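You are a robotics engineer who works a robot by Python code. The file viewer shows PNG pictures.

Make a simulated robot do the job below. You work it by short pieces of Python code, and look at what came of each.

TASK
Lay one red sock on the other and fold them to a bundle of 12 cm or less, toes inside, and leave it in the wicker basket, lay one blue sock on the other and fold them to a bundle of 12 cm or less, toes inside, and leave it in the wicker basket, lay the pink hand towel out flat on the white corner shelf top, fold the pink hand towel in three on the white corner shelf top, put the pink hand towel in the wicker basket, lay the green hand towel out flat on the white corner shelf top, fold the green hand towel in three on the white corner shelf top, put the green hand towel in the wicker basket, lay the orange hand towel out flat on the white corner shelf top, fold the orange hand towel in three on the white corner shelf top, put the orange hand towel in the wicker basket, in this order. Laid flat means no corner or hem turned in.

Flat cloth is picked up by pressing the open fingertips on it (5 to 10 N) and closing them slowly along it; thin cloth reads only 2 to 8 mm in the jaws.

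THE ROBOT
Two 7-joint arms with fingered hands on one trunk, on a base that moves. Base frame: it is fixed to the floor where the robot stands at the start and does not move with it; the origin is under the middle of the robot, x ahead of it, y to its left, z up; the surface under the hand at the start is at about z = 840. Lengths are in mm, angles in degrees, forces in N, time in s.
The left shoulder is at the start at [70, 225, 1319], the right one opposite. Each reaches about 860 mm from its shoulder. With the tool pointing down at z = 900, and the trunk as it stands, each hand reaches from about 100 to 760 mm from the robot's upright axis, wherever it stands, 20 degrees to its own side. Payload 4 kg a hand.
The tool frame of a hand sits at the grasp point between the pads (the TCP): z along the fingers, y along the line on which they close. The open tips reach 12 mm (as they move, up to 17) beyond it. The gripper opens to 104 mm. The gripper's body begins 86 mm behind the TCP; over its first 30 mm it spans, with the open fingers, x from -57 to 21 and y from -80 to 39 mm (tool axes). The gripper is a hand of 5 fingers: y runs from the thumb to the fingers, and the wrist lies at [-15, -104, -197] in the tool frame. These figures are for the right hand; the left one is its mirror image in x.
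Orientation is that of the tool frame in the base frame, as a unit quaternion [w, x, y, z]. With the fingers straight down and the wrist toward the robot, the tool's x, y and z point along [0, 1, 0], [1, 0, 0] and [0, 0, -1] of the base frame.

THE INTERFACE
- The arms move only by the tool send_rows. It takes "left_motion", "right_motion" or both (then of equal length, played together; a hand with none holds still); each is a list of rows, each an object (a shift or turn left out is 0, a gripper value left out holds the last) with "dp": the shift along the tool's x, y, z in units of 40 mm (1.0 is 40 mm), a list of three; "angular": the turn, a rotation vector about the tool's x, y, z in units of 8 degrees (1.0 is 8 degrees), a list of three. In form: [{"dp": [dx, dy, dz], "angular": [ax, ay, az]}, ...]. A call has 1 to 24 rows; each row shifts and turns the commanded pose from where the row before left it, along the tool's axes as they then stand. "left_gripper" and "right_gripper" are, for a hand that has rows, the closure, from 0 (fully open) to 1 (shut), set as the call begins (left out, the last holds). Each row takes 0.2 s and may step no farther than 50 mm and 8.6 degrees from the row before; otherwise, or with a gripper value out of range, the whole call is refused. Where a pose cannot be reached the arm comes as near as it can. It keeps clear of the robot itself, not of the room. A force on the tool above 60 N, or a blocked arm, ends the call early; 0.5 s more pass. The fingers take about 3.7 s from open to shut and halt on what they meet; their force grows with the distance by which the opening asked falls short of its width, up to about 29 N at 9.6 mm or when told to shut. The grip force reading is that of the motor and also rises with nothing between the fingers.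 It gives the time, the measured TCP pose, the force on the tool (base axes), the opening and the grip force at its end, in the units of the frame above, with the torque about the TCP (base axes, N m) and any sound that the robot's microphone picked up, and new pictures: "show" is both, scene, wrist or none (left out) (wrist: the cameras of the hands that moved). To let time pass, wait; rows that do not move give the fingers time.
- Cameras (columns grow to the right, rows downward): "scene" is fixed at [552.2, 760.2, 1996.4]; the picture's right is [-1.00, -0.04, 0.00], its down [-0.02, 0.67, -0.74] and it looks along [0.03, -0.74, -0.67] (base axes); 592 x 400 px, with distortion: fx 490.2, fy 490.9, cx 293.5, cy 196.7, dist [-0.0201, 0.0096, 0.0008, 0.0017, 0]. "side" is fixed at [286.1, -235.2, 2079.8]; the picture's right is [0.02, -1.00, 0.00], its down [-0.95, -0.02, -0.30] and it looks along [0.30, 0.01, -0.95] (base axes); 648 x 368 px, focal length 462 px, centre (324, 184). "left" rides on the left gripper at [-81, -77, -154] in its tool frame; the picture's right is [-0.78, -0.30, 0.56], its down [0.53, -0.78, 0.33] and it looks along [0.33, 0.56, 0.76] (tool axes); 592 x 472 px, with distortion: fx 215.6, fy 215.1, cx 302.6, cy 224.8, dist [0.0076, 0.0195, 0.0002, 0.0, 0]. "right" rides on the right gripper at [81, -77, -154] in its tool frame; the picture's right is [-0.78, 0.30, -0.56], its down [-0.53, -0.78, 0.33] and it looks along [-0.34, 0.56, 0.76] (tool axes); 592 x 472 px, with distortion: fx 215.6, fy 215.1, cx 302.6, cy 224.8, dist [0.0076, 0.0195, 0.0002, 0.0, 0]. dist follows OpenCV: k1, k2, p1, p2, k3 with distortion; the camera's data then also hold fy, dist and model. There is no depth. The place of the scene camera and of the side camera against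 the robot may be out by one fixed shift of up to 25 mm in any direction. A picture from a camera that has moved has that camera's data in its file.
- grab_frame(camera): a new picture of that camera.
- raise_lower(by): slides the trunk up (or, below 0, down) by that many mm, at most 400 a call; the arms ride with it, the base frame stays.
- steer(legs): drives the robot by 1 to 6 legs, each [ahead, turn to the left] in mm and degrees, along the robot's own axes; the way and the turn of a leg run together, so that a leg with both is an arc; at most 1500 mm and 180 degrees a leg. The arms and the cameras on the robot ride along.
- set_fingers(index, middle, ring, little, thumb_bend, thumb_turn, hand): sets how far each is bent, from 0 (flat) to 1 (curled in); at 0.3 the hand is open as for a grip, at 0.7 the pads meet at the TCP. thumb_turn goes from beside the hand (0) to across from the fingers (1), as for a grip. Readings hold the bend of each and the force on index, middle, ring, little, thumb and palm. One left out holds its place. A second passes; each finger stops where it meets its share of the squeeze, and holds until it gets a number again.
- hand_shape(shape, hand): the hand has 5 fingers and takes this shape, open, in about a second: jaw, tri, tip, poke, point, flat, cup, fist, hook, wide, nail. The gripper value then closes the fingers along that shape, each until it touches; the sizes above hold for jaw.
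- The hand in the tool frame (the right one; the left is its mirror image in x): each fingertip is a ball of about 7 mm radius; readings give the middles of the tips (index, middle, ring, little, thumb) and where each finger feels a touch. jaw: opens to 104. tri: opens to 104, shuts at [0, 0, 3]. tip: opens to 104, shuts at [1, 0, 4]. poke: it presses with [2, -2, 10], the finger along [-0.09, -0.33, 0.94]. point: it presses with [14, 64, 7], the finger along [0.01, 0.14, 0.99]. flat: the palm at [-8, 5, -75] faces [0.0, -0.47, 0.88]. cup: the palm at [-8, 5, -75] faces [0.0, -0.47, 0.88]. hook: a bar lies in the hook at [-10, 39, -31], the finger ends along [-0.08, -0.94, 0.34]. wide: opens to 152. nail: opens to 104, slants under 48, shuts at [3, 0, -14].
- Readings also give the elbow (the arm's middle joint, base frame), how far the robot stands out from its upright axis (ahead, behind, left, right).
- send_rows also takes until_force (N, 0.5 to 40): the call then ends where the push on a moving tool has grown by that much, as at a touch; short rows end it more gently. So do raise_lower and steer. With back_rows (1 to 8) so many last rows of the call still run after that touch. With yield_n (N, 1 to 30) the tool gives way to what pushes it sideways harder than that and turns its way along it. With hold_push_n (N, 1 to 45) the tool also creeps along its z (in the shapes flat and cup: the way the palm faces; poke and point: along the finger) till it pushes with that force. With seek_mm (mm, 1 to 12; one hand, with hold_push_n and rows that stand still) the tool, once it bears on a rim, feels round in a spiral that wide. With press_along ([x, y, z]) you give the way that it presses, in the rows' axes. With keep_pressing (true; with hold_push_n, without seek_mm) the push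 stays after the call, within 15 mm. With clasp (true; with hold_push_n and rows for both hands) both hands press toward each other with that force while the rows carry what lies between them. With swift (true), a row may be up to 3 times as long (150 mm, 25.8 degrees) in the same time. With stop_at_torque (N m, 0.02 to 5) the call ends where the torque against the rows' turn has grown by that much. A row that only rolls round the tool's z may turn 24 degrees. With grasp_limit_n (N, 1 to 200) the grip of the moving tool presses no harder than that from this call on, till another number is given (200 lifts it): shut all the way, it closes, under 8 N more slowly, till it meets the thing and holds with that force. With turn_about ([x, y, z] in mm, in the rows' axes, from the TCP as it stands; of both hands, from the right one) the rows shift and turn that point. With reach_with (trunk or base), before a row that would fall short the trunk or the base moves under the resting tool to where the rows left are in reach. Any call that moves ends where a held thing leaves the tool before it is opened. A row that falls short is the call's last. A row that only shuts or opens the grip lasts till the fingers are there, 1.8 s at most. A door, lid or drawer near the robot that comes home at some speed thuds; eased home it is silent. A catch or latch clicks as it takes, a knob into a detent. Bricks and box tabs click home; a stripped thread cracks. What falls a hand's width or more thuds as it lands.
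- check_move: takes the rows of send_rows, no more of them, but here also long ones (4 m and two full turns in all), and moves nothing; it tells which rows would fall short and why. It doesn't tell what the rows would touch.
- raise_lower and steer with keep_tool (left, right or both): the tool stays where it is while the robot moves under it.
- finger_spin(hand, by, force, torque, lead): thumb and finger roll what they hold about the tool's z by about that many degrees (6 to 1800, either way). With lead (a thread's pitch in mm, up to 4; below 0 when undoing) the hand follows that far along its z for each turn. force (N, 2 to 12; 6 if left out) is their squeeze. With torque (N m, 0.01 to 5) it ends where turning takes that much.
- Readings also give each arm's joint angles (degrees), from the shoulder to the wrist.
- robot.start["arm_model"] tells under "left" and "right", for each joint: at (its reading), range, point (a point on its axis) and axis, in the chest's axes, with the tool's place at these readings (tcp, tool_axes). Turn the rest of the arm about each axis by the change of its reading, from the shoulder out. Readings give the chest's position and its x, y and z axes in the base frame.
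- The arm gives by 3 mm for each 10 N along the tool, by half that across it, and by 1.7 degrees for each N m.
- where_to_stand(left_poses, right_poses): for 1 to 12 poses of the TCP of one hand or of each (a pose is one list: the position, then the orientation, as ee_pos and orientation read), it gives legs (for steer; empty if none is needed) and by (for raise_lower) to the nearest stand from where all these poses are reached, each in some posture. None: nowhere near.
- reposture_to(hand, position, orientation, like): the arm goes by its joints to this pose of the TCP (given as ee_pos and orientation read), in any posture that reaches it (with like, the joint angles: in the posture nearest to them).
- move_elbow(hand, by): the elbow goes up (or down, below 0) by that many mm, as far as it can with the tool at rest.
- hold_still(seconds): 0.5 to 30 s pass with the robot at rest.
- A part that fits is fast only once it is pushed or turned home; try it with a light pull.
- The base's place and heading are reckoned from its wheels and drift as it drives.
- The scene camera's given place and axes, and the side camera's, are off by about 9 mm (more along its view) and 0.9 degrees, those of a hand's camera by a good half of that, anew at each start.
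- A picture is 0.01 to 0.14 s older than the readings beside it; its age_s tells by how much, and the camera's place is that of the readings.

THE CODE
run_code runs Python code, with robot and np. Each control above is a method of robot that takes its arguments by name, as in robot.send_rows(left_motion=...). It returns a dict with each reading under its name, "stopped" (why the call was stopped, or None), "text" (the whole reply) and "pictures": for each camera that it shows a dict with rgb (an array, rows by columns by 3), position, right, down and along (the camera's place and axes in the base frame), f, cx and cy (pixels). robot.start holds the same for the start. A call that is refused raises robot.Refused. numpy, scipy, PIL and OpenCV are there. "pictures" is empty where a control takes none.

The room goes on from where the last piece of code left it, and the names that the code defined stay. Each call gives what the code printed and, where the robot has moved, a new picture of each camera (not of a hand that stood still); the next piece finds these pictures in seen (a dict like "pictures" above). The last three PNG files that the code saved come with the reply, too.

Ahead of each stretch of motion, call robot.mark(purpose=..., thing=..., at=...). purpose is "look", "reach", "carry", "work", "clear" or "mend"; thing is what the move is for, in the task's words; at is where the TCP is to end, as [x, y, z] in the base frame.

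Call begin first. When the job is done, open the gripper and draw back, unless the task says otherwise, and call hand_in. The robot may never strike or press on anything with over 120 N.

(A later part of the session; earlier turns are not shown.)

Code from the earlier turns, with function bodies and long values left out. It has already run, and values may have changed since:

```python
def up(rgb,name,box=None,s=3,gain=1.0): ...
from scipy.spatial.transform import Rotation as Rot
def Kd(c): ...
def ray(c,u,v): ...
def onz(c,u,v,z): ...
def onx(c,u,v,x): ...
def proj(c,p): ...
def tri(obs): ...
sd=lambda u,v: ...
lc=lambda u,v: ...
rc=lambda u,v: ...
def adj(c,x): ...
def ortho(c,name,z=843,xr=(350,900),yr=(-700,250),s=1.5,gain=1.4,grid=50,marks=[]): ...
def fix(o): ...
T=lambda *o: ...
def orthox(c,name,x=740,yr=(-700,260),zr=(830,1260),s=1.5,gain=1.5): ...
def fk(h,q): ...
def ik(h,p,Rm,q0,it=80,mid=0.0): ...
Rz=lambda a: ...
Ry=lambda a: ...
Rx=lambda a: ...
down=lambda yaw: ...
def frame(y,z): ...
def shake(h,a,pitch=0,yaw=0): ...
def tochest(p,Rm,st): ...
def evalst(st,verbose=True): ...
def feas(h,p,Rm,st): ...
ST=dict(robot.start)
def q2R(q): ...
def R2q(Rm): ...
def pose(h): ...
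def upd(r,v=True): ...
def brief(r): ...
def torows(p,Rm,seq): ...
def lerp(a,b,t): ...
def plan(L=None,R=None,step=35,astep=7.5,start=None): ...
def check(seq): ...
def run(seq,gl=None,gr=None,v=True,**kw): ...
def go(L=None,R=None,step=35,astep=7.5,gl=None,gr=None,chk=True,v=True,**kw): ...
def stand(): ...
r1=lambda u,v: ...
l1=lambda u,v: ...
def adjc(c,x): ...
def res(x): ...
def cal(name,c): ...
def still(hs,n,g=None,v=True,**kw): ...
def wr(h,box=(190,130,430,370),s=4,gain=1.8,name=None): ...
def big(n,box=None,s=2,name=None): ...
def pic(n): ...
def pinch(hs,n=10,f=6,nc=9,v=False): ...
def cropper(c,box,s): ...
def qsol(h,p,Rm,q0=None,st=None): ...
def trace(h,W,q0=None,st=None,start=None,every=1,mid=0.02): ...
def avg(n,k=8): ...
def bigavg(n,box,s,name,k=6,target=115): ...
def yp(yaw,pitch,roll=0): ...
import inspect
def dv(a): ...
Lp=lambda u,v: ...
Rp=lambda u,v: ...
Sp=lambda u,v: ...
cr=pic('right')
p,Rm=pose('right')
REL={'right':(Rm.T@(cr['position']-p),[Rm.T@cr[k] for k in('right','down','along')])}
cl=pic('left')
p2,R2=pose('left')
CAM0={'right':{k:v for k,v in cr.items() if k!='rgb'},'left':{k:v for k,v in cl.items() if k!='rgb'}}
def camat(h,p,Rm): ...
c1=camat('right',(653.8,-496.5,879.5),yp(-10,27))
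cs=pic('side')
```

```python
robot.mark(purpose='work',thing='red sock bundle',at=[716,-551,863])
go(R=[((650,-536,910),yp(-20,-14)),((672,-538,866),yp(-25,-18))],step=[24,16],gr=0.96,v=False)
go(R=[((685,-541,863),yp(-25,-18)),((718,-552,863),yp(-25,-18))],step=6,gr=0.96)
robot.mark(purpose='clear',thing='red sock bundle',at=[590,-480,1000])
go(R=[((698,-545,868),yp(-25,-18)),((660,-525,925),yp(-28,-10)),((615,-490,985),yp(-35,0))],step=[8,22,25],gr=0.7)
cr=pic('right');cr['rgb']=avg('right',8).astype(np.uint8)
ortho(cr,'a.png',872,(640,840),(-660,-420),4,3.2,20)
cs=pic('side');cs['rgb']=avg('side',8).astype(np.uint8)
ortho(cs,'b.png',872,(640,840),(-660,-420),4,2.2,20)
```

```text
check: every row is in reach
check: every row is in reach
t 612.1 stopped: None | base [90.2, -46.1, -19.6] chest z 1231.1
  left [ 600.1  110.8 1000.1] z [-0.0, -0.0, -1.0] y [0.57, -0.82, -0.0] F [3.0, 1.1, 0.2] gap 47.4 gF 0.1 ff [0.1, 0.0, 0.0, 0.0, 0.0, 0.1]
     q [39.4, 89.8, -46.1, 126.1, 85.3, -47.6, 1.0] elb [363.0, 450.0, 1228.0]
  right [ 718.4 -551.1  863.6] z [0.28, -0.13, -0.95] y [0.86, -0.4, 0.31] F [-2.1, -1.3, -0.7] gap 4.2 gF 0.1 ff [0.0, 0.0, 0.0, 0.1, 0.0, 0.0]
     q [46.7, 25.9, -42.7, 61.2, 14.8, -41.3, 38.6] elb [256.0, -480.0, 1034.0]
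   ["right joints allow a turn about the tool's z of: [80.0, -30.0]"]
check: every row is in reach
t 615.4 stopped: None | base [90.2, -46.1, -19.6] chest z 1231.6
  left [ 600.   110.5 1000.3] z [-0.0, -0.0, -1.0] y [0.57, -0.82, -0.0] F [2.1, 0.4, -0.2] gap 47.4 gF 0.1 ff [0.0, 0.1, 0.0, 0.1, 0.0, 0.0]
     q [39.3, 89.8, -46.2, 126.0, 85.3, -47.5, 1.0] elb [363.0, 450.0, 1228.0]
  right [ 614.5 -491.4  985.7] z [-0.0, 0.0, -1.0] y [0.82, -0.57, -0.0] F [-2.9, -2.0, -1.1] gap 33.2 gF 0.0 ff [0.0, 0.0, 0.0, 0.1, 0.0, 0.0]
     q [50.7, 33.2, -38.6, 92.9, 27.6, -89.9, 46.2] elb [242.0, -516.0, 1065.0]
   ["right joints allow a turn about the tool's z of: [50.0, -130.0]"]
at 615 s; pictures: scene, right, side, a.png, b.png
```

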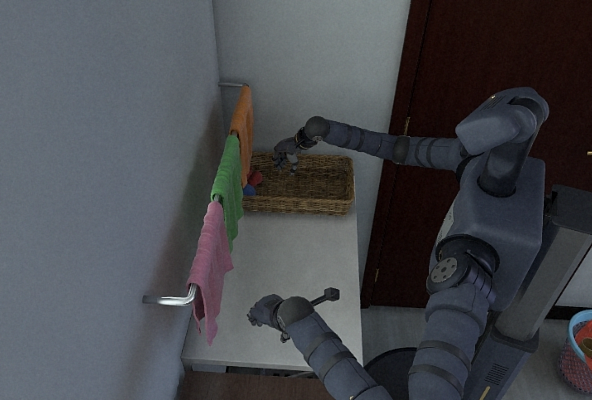

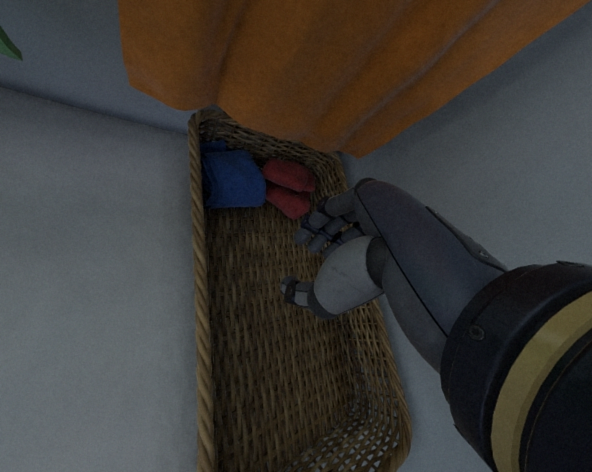

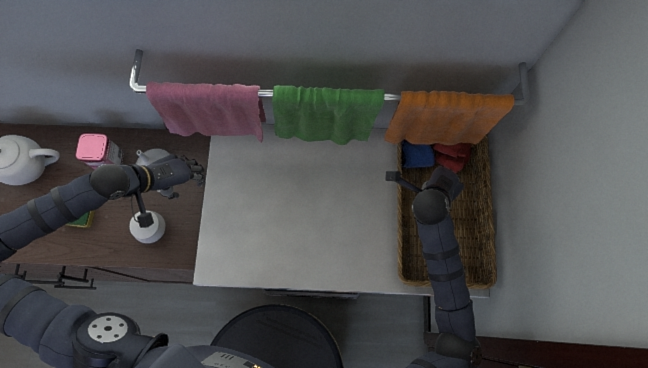

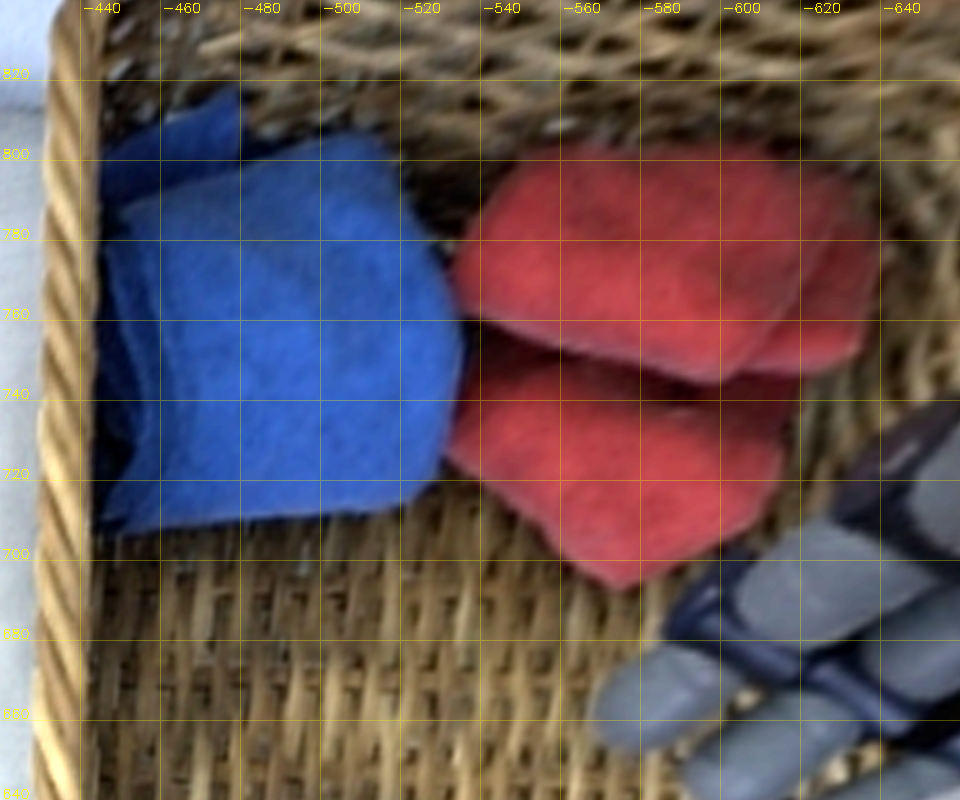

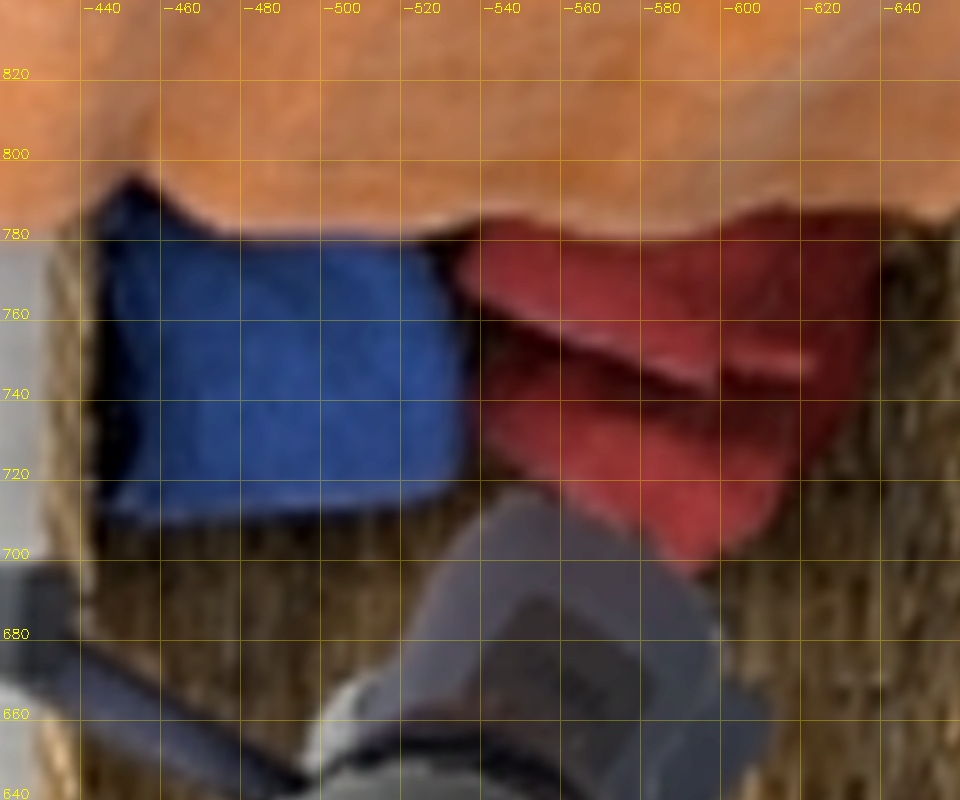

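```python
bigavg('side',(130,70,290,160),6.5,'a.png',8,120)
bigavg('left',(0,0,330,330),3,'b.png',4,110)
bigavg('scene',(170,180,260,360),5.5,'c.png',8,120)
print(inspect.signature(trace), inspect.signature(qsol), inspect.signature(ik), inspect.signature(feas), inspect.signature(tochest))
print(shake('right',50).round(2)); print(shake('left',50).round(2))
print(shake('right',40,80,-90).round(2)); print(shake('left',40,80,-90).round(2))
```

```text
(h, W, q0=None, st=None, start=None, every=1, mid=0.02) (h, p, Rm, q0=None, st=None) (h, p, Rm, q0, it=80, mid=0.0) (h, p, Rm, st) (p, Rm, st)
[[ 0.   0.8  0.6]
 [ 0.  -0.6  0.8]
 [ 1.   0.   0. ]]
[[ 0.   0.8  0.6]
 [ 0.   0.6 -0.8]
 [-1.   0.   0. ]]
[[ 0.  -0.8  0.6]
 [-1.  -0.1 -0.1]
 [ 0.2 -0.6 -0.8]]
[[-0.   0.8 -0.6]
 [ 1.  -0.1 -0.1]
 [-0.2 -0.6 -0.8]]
at 615 s; pictures: a.png, b.png, c.png
```

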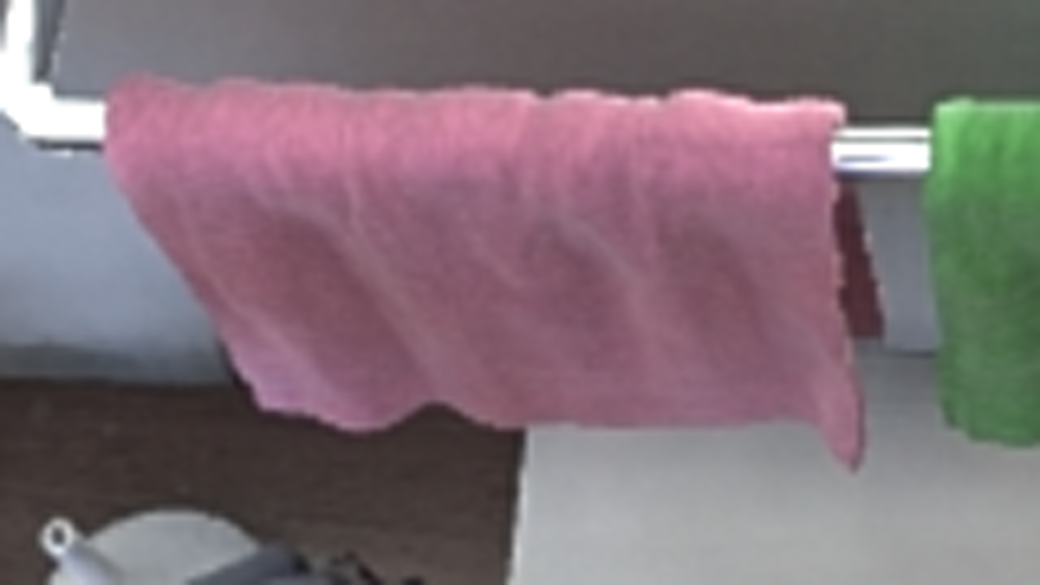

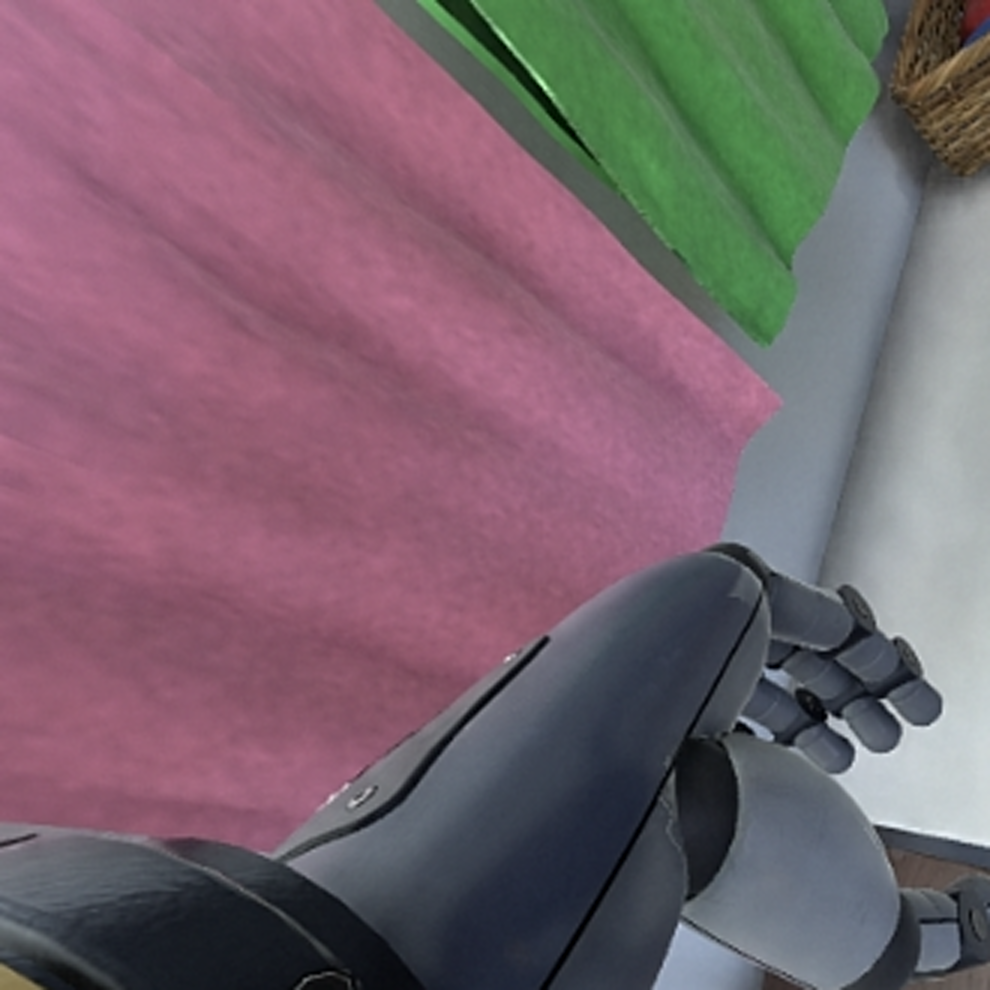

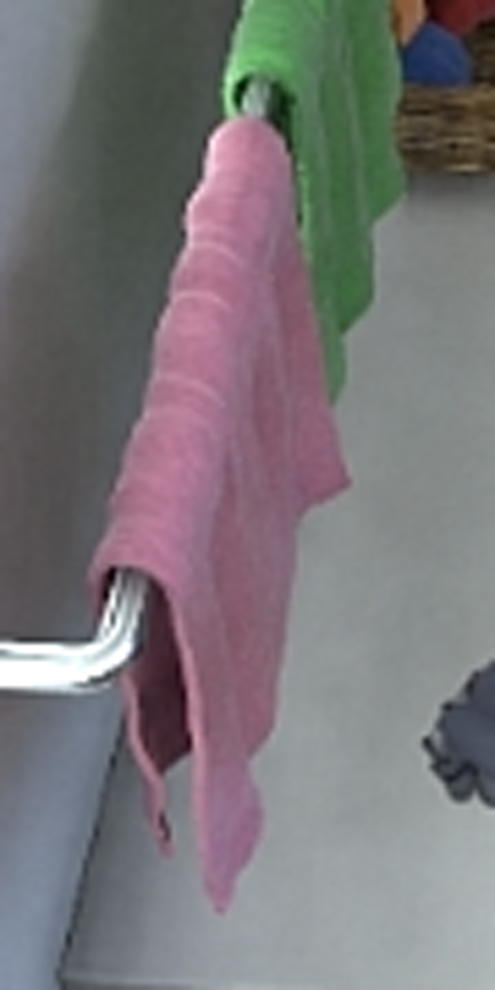

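```python
cs=pic('side');cc=pic('scene');cl=pic('left');cr=pic('right')
Sp=lambda u,v:(cs,130+u/6.5,70+v/6.5)
Cp=lambda u,v:(cc,170+u/5.5,180+v/5.5)
Lp=lambda u,v:(cl,u/3,v/3)
print('R',tri([Sp(855,470),Cp(352,482),Lp(780,402)]))
print('L',tri([Sp(258,405),Cp(220,912)]))
print('backL',onx(*Cp(168,857),770))
print('greenL',tri([Sp(947,425),Lp(770,345),Cp(335,400)]))
hem=[(258,405),(300,415),(340,430),(370,432),(400,418),(435,402),(465,415),(500,428),(560,428),(640,426),(720,425),(800,422),(825,440),(855,470)]
H=np.array([onz(*Sp(u,v),1003-10*i/13) for i,(u,v) in enumerate(hem)])
print(H.round(0)); print('hem length',np.linalg.norm(np.diff(H,axis=0),axis=1).sum())
print(pose('left'),pose('right'),stand())
print({h:[ (j['range']) for j in robot.start['arm_model'][h]['joints']] if 'joints' in robot.start['arm_model'][h] else list(robot.start['arm_model'][h].keys()) for h in ('left',)})
```

```text
R (array([726.7, -66.8, 995.8]), [0.8, 2.0, 2.6])
L (array([ 747.7,  167.2, 1004.5]), [2.1, 2.1])
backL [ 770.   157.2 1030. ]
greenL (array([ 741.3, -104.3, 1004. ]), [1.2, 6.8, 7.1])
[[ 746.  168. 1003.]
 [ 743.  151. 1002.]
 [ 737.  135. 1001.]
 [ 737.  123. 1001.]
 [ 743.  112. 1000.]
 [ 751.  100.  999.]
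 [ 746.   87.  998.]
 [ 741.   73.  998.]
 [ 741.   50.  997.]
 [ 743.   19.  996.]
 [ 744.  -13.  995.]
 [ 747.  -44.  995.]
 [ 740.  -55.  994.]
 [ 727.  -67.  993.]]
hem length 249.7109350561898
(array([ 600. ,  110.5, 1000.3]), array([[ 0.8,  0.6, -0. ],
       [ 0.6, -0.8, -0. ],
       [-0. , -0. , -1. ]])) (array([ 614.5, -491.4,  985.7]), array([[ 0.6,  0.8, -0. ],
       [ 0.8, -0.6,  0. ],
       [ 0. , -0. , -1. ]])) (90.2, -46.1, -19.6, 1231.6)
{'left': ['at', 'range', 'point', 'axis', 'slides', 'tcp', 'tool_axes']}
at 615 s; pictures: none, as the robot has not moved
```

```python
def virt(st,p,Rm):
    x,y,hd,cz=st; X,Y,HD,CZ=stand()
    T=Rz(HD-hd)
    return T@(np.array(p,float)-[x,y,cz])+[X,Y,CZ], T@Rm
def longrows(h,Wp):
    p,Rm=pose(h);rows=[]
    for q,Q in Wp:
        q=np.array(q,float)
        rows.append({'dp':(Rm.T@(q-p)/40).tolist(),'angular':(np.degrees(Rot.from_matrix(Rm.T@Q).as_rotvec())/8).tolist()})
        p,Rm=q,Q
    return rows
def vcheck(L,R,st=None):
    # waypoints may carry their own stand as a third item
    a={}
    for h,Wp in (('left',L),('right',R)):
        if Wp: a[h+'_motion']=longrows(h,[virt(w[2] if len(w)>2 else (st or stand()),w[0],w[1]) for w in Wp])
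    try:
        r=robot.check_move(**a); return r['text']
    except robot.Refused as e: return 'REFUSED '+str(e)
S1=(90,-46,-19.6,1231);S2=(100,-55,-45,1260)
Lg=[((620,200,1030),shake('left',40,30)),((700,190,1020),shake('left',50)),((747,152,1020),shake('left',50))]
Rg=[((600,-250,1020),shake('right',30,30)),((690,-100,1011),shake('right',50)),((733,-52,1011),shake('right',50))]
Lp_=[((670,140,1120),shake('left',45,20)),((600,90,1230),shake('left',40,45,-15)),((530,0,1290),shake('left',38,60,-35))]
Rp_=[((655,-78,1120),shake('right',45,25)),((543,-122,1230),shake('right',42,55,-15)),((403,-180,1290),shake('right',40,80,-35))]
trace('left',Lg+Lp_,st=S1);print();trace('right',Rg+Rp_,st=S1)
print(vcheck(Lg+Lp_,Rg+Rp_,S1))
```

```text
[ 620  200 1030] [ 117  122 -136  142   13  -50  156] err 11 elb [ 199  461 1146] wr [ 424  247 1126] cam [ 515  240 1184]
[ 700  190 1020] [ 150  145 -145  119   -5   -9  134] err 147 elb [188 369 994] wr [ 494  274 1005] cam [ 542  258 1101]
[ 747  152 1020] [ 163  145 -145  118    8  -16  114] err 239 elb [240 350 974] wr [ 541  236 1005] cam [ 589  220 1101]
[ 670  140 1120] [ 126  105 -134  142   13  -54  166] err 211 elb [ 291  463 1177] wr [ 465  206 1179] cam [ 544  194 1252]
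[ 600   90 1230] [105  89 -69 138  83 -85 143] err 34 elb [ 363  446 1244] wr [ 453  178 1373] cam [ 551  144 1406]
[ 530    0 1290] [ 115   64  -64  125  106 -102  141] err 0 elb [ 463  365 1308] wr [ 452  103 1472] cam [ 538   36 1477]

[ 600 -250 1020] [ 19  11 -35 123  -6 -79 114] err 0 elb [ 180 -370  929] wr [ 400 -258 1118] cam [ 492 -260 1176]
[ 690 -100 1011] [ 17  -5 -37  91 -13 -18 108] err 0 elb [ 197 -280  922] wr [ 484 -184  996] cam [ 532 -168 1092]
[ 733  -52 1011] [ 20 -18 -32  77 -14 -14  99] err 0 elb [ 231 -218  944] wr [ 527 -136  996] cam [ 575 -120 1092]
[ 655  -78 1120] [ 32 -13 -40 110  -6 -79 110] err 0 elb [ 279 -259  968] wr [ 456 -144 1196] cam [ 541 -132 1262]
[ 543 -122 1230] [  92    7  -59  114   66 -113  170] err 80 elb [ 383 -413 1252] wr [ 397 -139 1398] cam [ 503 -159 1412]
[ 403 -180 1290] [ 168   21 -120  114  151  -75  170] err 76 elb [ 116 -403 1536] wr [ 333 -188 1502] cam [ 422 -242 1469]
left hand would fall short: row 5 (row 5: joint 4 at its end (1 is at the shoulder); short by 122.0 mm and 24.0 degrees; another posture of the arm reaches the last pose; with reach_with the robot looks for a place from which the rows are in reach)
right hand would fall short: row 5, 6 (row 5: joint 6, 7 at its end (1 is at the shoulder); short by 16.0 mm and 3.0 degrees; another posture of the arm reaches the last pose; with reach_with the robot looks for a place from which the rows are in reach)
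left fingertips at the last pose, as now bent (base frame): [[557.0, 8.0, 1274.0], [545.0, 17.0, 1266.0], [533.0, 28.0, 1260.0], [524.0, 45.0, 1260.0], [509.0, -17.0, 1305.0]]
right fingertips at the last pose, as now bent (base frame): [[402.0, -197.0, 1275.0], [388.0, -188.0, 1271.0], [373.0, -181.0, 1271.0], [355.0, -179.0, 1277.0], [413.0, -163.0, 1304.0]]
at 615 s; pictures: scene, side
```

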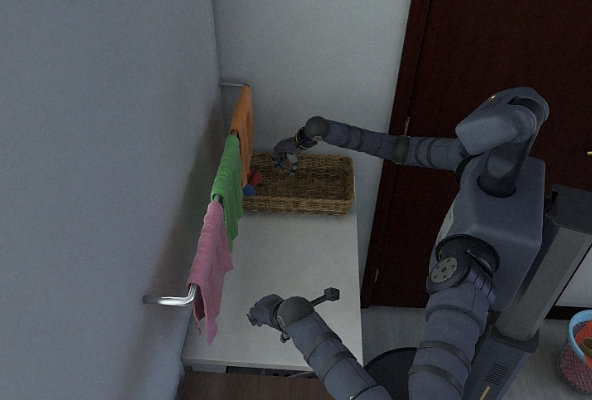

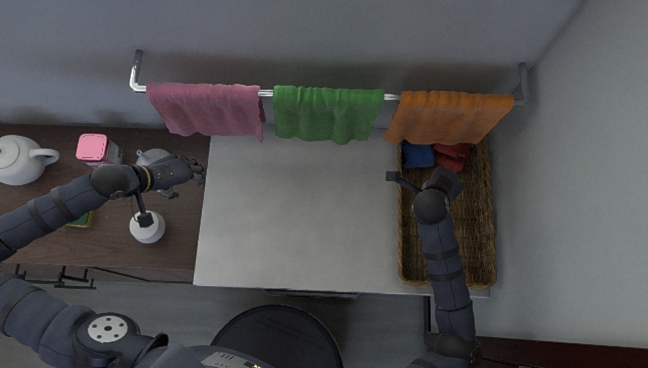

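```python
for h in ('left','right'):
    m=robot.start['arm_model'][h]
    for k in m: print(h,k,np.round(np.array(m[k],float),3).tolist() if k!='slides' else m[k])
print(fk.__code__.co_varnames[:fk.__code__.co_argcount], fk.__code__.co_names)
print(ST.keys())
print({k:v for k,v in ST.items() if k not in ('pictures','text')} if isinstance(ST,dict) else ST)
```

```text
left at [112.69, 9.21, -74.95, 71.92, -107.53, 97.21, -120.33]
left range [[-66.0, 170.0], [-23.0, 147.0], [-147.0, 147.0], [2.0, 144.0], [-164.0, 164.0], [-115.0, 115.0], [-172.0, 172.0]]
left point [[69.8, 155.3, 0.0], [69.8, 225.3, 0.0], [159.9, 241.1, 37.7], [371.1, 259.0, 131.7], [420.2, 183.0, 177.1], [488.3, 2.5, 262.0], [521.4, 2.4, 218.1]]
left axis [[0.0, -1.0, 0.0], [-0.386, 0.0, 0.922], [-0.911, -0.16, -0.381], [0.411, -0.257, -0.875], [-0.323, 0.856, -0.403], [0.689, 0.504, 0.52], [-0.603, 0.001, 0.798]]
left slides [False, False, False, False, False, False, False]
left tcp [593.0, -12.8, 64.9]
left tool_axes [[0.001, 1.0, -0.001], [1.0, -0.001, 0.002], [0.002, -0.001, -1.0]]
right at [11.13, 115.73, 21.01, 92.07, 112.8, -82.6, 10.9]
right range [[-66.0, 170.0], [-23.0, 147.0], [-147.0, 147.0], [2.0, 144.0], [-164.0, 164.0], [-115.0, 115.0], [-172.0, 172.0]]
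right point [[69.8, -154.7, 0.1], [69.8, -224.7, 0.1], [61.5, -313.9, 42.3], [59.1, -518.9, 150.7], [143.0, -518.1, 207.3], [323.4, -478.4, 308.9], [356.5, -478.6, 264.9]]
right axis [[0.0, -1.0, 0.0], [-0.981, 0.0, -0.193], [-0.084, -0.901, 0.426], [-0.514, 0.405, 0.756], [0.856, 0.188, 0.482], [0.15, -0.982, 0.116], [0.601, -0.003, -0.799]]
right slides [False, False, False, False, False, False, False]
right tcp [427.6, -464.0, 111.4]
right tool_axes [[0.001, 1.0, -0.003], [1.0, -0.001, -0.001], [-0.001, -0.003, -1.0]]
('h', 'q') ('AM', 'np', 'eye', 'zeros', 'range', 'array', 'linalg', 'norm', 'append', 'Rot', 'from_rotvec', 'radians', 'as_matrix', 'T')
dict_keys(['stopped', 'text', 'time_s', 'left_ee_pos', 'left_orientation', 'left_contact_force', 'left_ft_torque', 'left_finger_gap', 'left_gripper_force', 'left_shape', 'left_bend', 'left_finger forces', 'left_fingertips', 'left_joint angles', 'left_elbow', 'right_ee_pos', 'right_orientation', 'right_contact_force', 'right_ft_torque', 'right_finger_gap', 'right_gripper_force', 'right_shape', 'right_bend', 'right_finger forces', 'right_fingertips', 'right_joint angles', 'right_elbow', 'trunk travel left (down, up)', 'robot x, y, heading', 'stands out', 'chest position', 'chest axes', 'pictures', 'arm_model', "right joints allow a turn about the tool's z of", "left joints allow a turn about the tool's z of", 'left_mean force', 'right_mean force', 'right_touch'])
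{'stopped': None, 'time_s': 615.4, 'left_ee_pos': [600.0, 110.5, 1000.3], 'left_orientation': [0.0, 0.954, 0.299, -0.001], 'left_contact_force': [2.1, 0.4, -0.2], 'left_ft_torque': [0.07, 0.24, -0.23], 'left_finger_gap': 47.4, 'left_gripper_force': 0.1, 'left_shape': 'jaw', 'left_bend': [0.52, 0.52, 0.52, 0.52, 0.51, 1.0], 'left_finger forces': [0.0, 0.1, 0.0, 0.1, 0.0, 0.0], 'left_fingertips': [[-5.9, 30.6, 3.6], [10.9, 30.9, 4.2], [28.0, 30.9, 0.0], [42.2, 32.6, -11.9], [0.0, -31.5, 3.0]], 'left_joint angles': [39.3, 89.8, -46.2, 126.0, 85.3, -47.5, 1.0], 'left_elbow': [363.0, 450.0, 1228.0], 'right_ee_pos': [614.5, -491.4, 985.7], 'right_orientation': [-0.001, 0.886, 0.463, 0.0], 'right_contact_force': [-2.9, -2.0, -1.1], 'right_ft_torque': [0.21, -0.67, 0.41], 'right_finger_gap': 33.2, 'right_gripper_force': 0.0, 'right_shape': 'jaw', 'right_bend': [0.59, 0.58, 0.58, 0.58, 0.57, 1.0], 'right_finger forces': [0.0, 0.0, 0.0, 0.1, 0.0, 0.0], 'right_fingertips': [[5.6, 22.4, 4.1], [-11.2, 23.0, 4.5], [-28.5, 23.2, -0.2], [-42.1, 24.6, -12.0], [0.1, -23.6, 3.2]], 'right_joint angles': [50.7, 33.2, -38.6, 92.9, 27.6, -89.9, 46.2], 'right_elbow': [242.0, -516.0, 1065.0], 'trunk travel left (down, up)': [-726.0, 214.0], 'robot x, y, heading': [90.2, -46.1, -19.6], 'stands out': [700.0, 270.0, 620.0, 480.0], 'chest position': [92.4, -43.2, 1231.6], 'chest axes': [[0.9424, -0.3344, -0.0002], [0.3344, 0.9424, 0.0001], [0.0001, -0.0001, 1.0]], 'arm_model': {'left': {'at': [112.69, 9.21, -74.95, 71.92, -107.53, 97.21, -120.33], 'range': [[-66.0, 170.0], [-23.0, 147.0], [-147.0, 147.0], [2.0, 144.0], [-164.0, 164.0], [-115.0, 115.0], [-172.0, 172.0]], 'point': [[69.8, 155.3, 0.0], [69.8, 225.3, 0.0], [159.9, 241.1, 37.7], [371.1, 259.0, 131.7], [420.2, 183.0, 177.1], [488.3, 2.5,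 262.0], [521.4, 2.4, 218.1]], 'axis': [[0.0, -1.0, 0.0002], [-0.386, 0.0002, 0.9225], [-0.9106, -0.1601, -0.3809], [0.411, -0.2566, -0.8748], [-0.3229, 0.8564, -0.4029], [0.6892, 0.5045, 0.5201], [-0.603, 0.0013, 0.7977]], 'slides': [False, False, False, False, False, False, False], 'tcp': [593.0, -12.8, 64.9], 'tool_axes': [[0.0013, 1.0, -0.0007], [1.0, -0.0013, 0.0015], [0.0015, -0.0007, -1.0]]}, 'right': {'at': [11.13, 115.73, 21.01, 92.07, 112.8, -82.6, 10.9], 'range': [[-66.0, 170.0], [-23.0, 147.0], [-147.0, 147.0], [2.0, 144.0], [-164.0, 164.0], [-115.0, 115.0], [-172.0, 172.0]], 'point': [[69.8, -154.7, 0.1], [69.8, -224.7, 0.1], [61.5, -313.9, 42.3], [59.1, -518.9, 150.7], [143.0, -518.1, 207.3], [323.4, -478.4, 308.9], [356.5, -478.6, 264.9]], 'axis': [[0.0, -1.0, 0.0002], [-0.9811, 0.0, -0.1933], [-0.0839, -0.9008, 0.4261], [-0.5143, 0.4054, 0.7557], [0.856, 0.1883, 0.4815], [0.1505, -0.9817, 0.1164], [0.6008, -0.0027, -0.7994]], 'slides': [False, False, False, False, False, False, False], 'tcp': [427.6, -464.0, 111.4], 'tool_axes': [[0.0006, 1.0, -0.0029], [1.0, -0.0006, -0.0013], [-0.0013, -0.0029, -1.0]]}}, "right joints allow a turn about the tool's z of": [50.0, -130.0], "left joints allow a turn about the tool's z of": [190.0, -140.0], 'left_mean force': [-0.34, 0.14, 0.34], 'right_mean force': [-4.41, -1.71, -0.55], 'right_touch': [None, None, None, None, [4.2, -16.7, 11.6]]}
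at 615 s; pictures: none, as the robot has not moved
```

```python
def rotv(a,t):
    a=a/np.linalg.norm(a);K=np.array([[0,-a[2],a[1]],[a[2],0,-a[0]],[-a[1],a[0],0]])
    return np.eye(3)+np.sin(t)*K+(1-np.cos(t))*K@K
def ang1(a,u,v):
    u=u-a*(a@u);v=v-a*(a@v);return np.arctan2(a@np.cross(u,v),u@v)
def euler3(a1,a2,a3,Rm):
    q=Rm@a3;c=a1@a2
    al=(c*(a2@a3)-a1@q)/(c*c-1);be=(c*(a1@q)-a2@a3)/(c*c-1);n=np.cross(a1,a2)
    g2=(1-al*al-be*be-2*al*be*c)/(n@n)
    if g2<0: return []
    out=[]
    for s in (1,-1):
        z=al*a1+be*a2+s*np.sqrt(g2)*n
        t2=ang1(a2,a3,z);t1=ang1(a1,z,q)
        R3=(rotv(a1,t1)@rotv(a2,t2)).T@Rm
        out.append(np.degrees([t1,t2,ang1(a3,a2,R3@a2)]))
    return out
ARM={}
for h in('left','right'):
    m=robot.start['arm_model'][h];ax=np.array(m['axis'],float);ax/=np.linalg.norm(ax,axis=1)[:,None];pt=np.array(m['point'],float)
    T0=np.array(m['tool_axes'],float).T;U,_,V=np.linalg.svd(T0);T0=U@V
    q4s=np.linspace(2,144,143);vs=np.array([pt[3]+rotv(ax[3],np.radians(q-m['at'][3]))@(pt[5]-pt[3])-pt[1] for q in q4s])
    ARM[h]=dict(ax=ax,pt=pt,T0=T0,at=np.array(m['at']),rg=np.array(m['range']),w=T0.T@(pt[5]-np.array(m['tcp'])),q4s=q4s,ds=np.linalg.norm(vs,axis=1))
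    print(h,ARM[h]['w'],ARM[h]['ds'][[0,10,20,30,100,130,142]])
wrap=lambda a:(a+180)%360-180
def aik(h,p,Rm,st,psis=range(-20,125,10)):
    A=ARM[h];x,y,hd,cz=st;T=Rz(hd);pc=T.T@(np.array(p,float)-[x,y,cz]);Rc=T.T@Rm
    Wv=pc+Rc@A['w']-A['pt'][1];d=np.linalg.norm(Wv)
    i0=int(np.argmax(A['ds']))
    if d>A['ds'][i0]-3 or d<A['ds'][-1]: return d,[]
    q4=np.interp(d,A['ds'][:i0-1 if i0 else None:-1],A['q4s'][:i0-1 if i0 else None:-1])
    R4=rotv(A['ax'][3],np.radians(q4-A['at'][3]));e0=A['pt'][3]-A['pt'][1];v0=e0+R4@(A['pt'][5]-A['pt'][3])
    def fr(v,e):
        v=v/np.linalg.norm(v);e=e-v*(v@e);e/=np.linalg.norm(e);return np.stack([v,e,np.cross(v,e)],1)
    u=Wv/d;out=[]
    for ps in psis:
        e=rotv(u,np.radians(ps if h=='left' else -ps))@np.array([0,0,-1.])
        Rs=fr(u,e)@fr(v0,e0).T
        for s in euler3(*A['ax'][:3],Rs):
            qs=wrap(s+A['at'][:3])
            if np.any(qs<A['rg'][:3,0]) or np.any(qs>A['rg'][:3,1]): continue
            for w in euler3(*A['ax'][4:],(Rs@R4).T@Rc@A['T0'].T):
                q=np.r_[qs,q4,wrap(w+A['at'][4:])]
                out.append((ps,q,T@(A['pt'][1]+Rs@e0)+[x,y,cz]))
    return d,out
def show(h,Wp,st,psis=(10,35,60,85)):
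    for w in Wp:
        d,o=aik(h,w[0],w[1],w[2] if len(w)>2 else st,psis)
        print(np.round(w[0]).astype(int),'d%d'%d,' | '.join('%d:%s'%(ps,np.round(q[[1,4,5,6]]).astype(int).tolist()) for ps,q,e in o if q[5]<0))
for h in('left','right'):
    d,o=aik(h,*pose(h),stand(),range(0,100,10))
    print(ST[h+'_joint angles'],ST[h+'_elbow'])
    for ps,q,e in o:
        if q[5]<0: print(ps,q.round(0),e.round(0))
```

```text
left [  15.  -104.4 -197.3] [640.5 640.6 635.9 626.2 434.2 297.5 236.7]
right [ -15.  -104.4 -197.3] [640.7 640.8 636.  626.3 434.1 297.4 236.5]
[39.3, 89.8, -46.2, 126.0, 85.3, -47.5, 1.0] [363.0, 450.0, 1228.0]
0 [  21.   12.   28.  125.   42. -125.  -34.] [383. 172. 939.]
10 [  17.   20.   24.  125.   50. -118.  -26.] [375. 219. 944.]
20 [  14.   28.   21.  125.   57. -111.  -20.] [367. 265. 956.]
30 [  10.   36.   17.  125.   62. -103.  -16.] [361. 308. 976.]
40 [  7.  44.  14. 125.  67. -95. -12.] [ 356.  347. 1003.]
50 [  4.  53.  11. 125.  71. -86.  -8.] [ 353.  381. 1037.]
60 [  2.  61.   9. 125.  75. -78.  -6.] [ 352.  408. 1076.]
70 [ -1.  70.   6. 125.  78. -69.  -3.] [ 353.  429. 1119.]
80 [ -4.  78.   3. 125.  82. -60.  -2.] [ 355.  442. 1165.]
90 [ -6.  87.   1. 125.  85. -51.  -0.] [ 359.  447. 1213.]
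[50.7, 33.2, -38.6, 92.9, 27.6, -89.9, 46.2] [242.0, -516.0, 1065.0]
0 [ 40.   0.   1.  93.  -9. -96.  11.] [ 292. -360.  990.]
10 [ 40.   7.  -7.  93.  -1. -97.  18.] [ 279. -395.  993.]
20 [ 41.  14. -14.  93.   6. -96.  26.] [ 268. -430. 1003.]
30 [ 43.  21. -22.  93.  14. -95.  33.] [ 257. -463. 1019.]
40 [ 47.  27. -30.  93.  21. -93.  40.] [ 249. -492. 1041.]
50 [ 51.  33. -40.  93.  28. -90.  47.] [ 242. -518. 1067.]
60 [ 58.  38. -50.  93.  34. -86.  53.] [ 237. -540. 1098.]
70 [ 65.  42. -63.  93.  40. -81.  59.] [ 235. -556. 1132.]
80 [ 74.  44. -76.  93.  46. -76.  65.] [ 235. -567. 1169.]
90 [ 84.  45. -90.  93.  51. -71.  70.] [ 238. -571. 1206.]
at 615 s; pictures: none, as the robot has not moved
```

```python
for st in [(90,-46,-20,1350),(100,-55,-45,1350)]:
    print('stand',st)
    for P_,nm in [((425,-385,1240),'start'),((425,-170,1050),'mid'),((425,20,868),'end')]:
        for a,pt,yw in [(40,90,-90),(40,135,-90),(40,135,-60),(20,135,-70),(60,135,-60),(40,90,-45),(40,150,-70)]:
            d,o=aik('right',P_,shake('right',a,pt,yw),st,(20,50,80))
            print(nm,(a,pt,yw),'d%d'%d,' | '.join('%d:%s'%(ps,np.round(q[[1,4,5,6]]).astype(int).tolist()) for ps,q,e in o if q[5]<0))
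```

```text
stand (90, -46, -20, 1350)
start (40, 90, -90) d330 20:[14, 71, -159, -132] | 50:[38, 90, -132, -125] | 80:[55, 101, -105, -128]
start (40, 135, -90) d392 20:[29, 106, -128, -132] | 50:[53, 117, -104, -143] | 80:[72, 132, -83, -157]
start (40, 135, -60) d457 20:[25, 112, -143, -151] | 50:[46, 122, -123, -165] | 80:[59, 135, -105, 179]
start (20, 135, -70) d486 20:[20, 118, -152, -137] | 50:[39, 125, -133, -156] | 80:[50, 136, -117, -172]
start (60, 135, -60) d408 20:[30, 108, -128, -156] | 50:[53, 120, -105, -167] | 80:[72, 136, -85, 177]
start (40, 90, -45) d345 20:[19, 72, -157, 176] | 50:[43, 91, -130, -177] | 80:[59, 103, -104, 180]
start (40, 150, -70) d466 20:[27, 120, -134, -145] | 50:[48, 131, -115, -160] | 80:[63, 145, -100, -178]
mid (40, 90, -90) d335 20:[1, 26, -134, -133] | 50:[14, 54, -117, -107] | 80:[18, 70, -93, -94]
mid (40, 135, -90) d330 20:[15, 66, -103, -142] | 50:[36, 79, -77, -134] | 80:[47, 90, -50, -131]
mid (40, 135, -60) d402 20:[10, 77, -121, -164] | 50:[29, 94, -96, -162] | 80:[39, 111, -71, -167]
mid (20, 135, -70) d445 20:[6, 81, -130, -155] | 50:[23, 100, -106, -155] | 80:[30, 118, -84, -163]
mid (60, 135, -60) d346 20:[15, 71, -103, -168] | 50:[37, 85, -77, -162] | 80:[49, 98, -50, -163]
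mid (40, 90, -45) d325 20:[4, 29, -134, 179] | 50:[19, 56, -115, -157] | 80:[25, 71, -91, -144]
mid (40, 150, -70) d412 20:[13, 87, -111, -161] | 50:[33, 103, -86, -164] | 80:[43, 123, -64, -174]
end (40, 90, -90) d509 20:[-14, 15, -98, -120] | 50:[-12, 38, -89, -102] | 80:[-18, 58, -74, -89]
end (40, 135, -90) d463 20:[7, 48, -62, -143] | 50:[13, 57, -44, -126] | 80:[9, 59, -25, -105]
end (40, 135, -60) d516 20:[-1, 60, -85, -175] | 50:[6, 81, -66, -168] | 80:[5, 105, -46, -170]
end (20, 135, -70) d557 20:[-8, 63, -96, -172] | 50:[-2, 88, -80, -167] | 80:[-3, 114, -63, -171]
end (60, 135, -60) d474 20:[8, 56, -61, -173] | 50:[15, 68, -42, -160] | 80:[12, 77, -21, -147]
end (40, 90, -45) d488 20:[-8, 16, -98, -168] | 50:[-6, 39, -88, -149] | 80:[-11, 57, -72, -135]
end (40, 150, -70) d524 20:[3, 75, -76, -179] | 50:[10, 97, -57, -178] | 80:[10, 127, -39, 172]
stand (100, -55, -45, 1350)
start (40, 90, -90) d416 20:[-9, 45, -151, -159] | 50:[9, 77, -129, -140] | 80:[20, 95, -104, -138]
start (40, 135, -90) d473 20:[5, 93, -127, -145] | 50:[23, 111, -105, -150] | 80:[33, 131, -86, -162]
start (40, 135, -60) d541 20:[-2, 92, -144, -172] | 50:[12, 113, -126, -178] | 80:[19, 131, -111, 172]
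start (20, 135, -70) d572 20:[-8, 88, -153, -169] | 50:[3, 110, -138, -173] | 80:[10, 129, -124, 176]
start (60, 135, -60) d488 20:[6, 96, -127, -169] | 50:[23, 115, -106, -175] | 80:[33, 134, -89, 173]
start (40, 90, -45) d430 20:[-6, 47, -149, 153] | 50:[12, 78, -128, 169] | 80:[24, 97, -104, 171]
start (40, 150, -70) d547 20:[2, 105, -135, -161] | 50:[15, 124, -119, -170] | 80:[22, 143, -106, 177]
mid (40, 90, -90) d410 20:[-16, 24, -128, -144] | 50:[-9, 53, -113, -121] | 80:[-7, 72, -91, -110]
mid (40, 135, -90) d413 20:[0, 67, -103, -148] | 50:[12, 84, -79, -142] | 80:[16, 102, -54, -143]
mid (40, 135, -60) d488 20:[-9, 73, -120, -174] | 50:[2, 95, -99, -171] | 80:[6, 117, -78, -177]
mid (20, 135, -70) d531 20:[-16, 73, -129, -169] | 50:[-6, 98, -111, -167] | 80:[-3, 120, -93, -173]
mid (60, 135, -60) d429 20:[1, 72, -103, -173] | 50:[14, 90, -79, -169] | 80:[18, 109, -55, -174]
mid (40, 90, -45) d405 20:[-13, 27, -128, 168] | 50:[-4, 55, -112, -170] | 80:[-2, 74, -89, -159]
mid (40, 150, -70) d495 20:[-4, 85, -111, -169] | 50:[7, 106, -91, -171] | 80:[11, 129, -72, 179]
end (40, 90, -90) d555 
end (40, 135, -90) d519 20:[-9, 54, -66, -154] | 50:[-8, 71, -49, -143] | 80:[-14, 90, -29, -138]
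end (40, 135, -60) d579 20:[-21, 62, -86, 174] | 50:[-19, 87, -72, 178] | 80:[-23, 115, -58, 175]
end (20, 135, -70) d622 
end (60, 135, -60) d531 20:[-8, 61, -66, 178] | 50:[-7, 81, -48, -175] | 80:[-12, 106, -30, -177]
end (40, 90, -45) d538 
end (40, 150, -70) d586 20:[-17, 77, -80, 171] | 50:[-15, 104, -66, 171] | 80:[-18, 134, -54, 163]
at 615 s; pictures: none, as the robot has not moved
```

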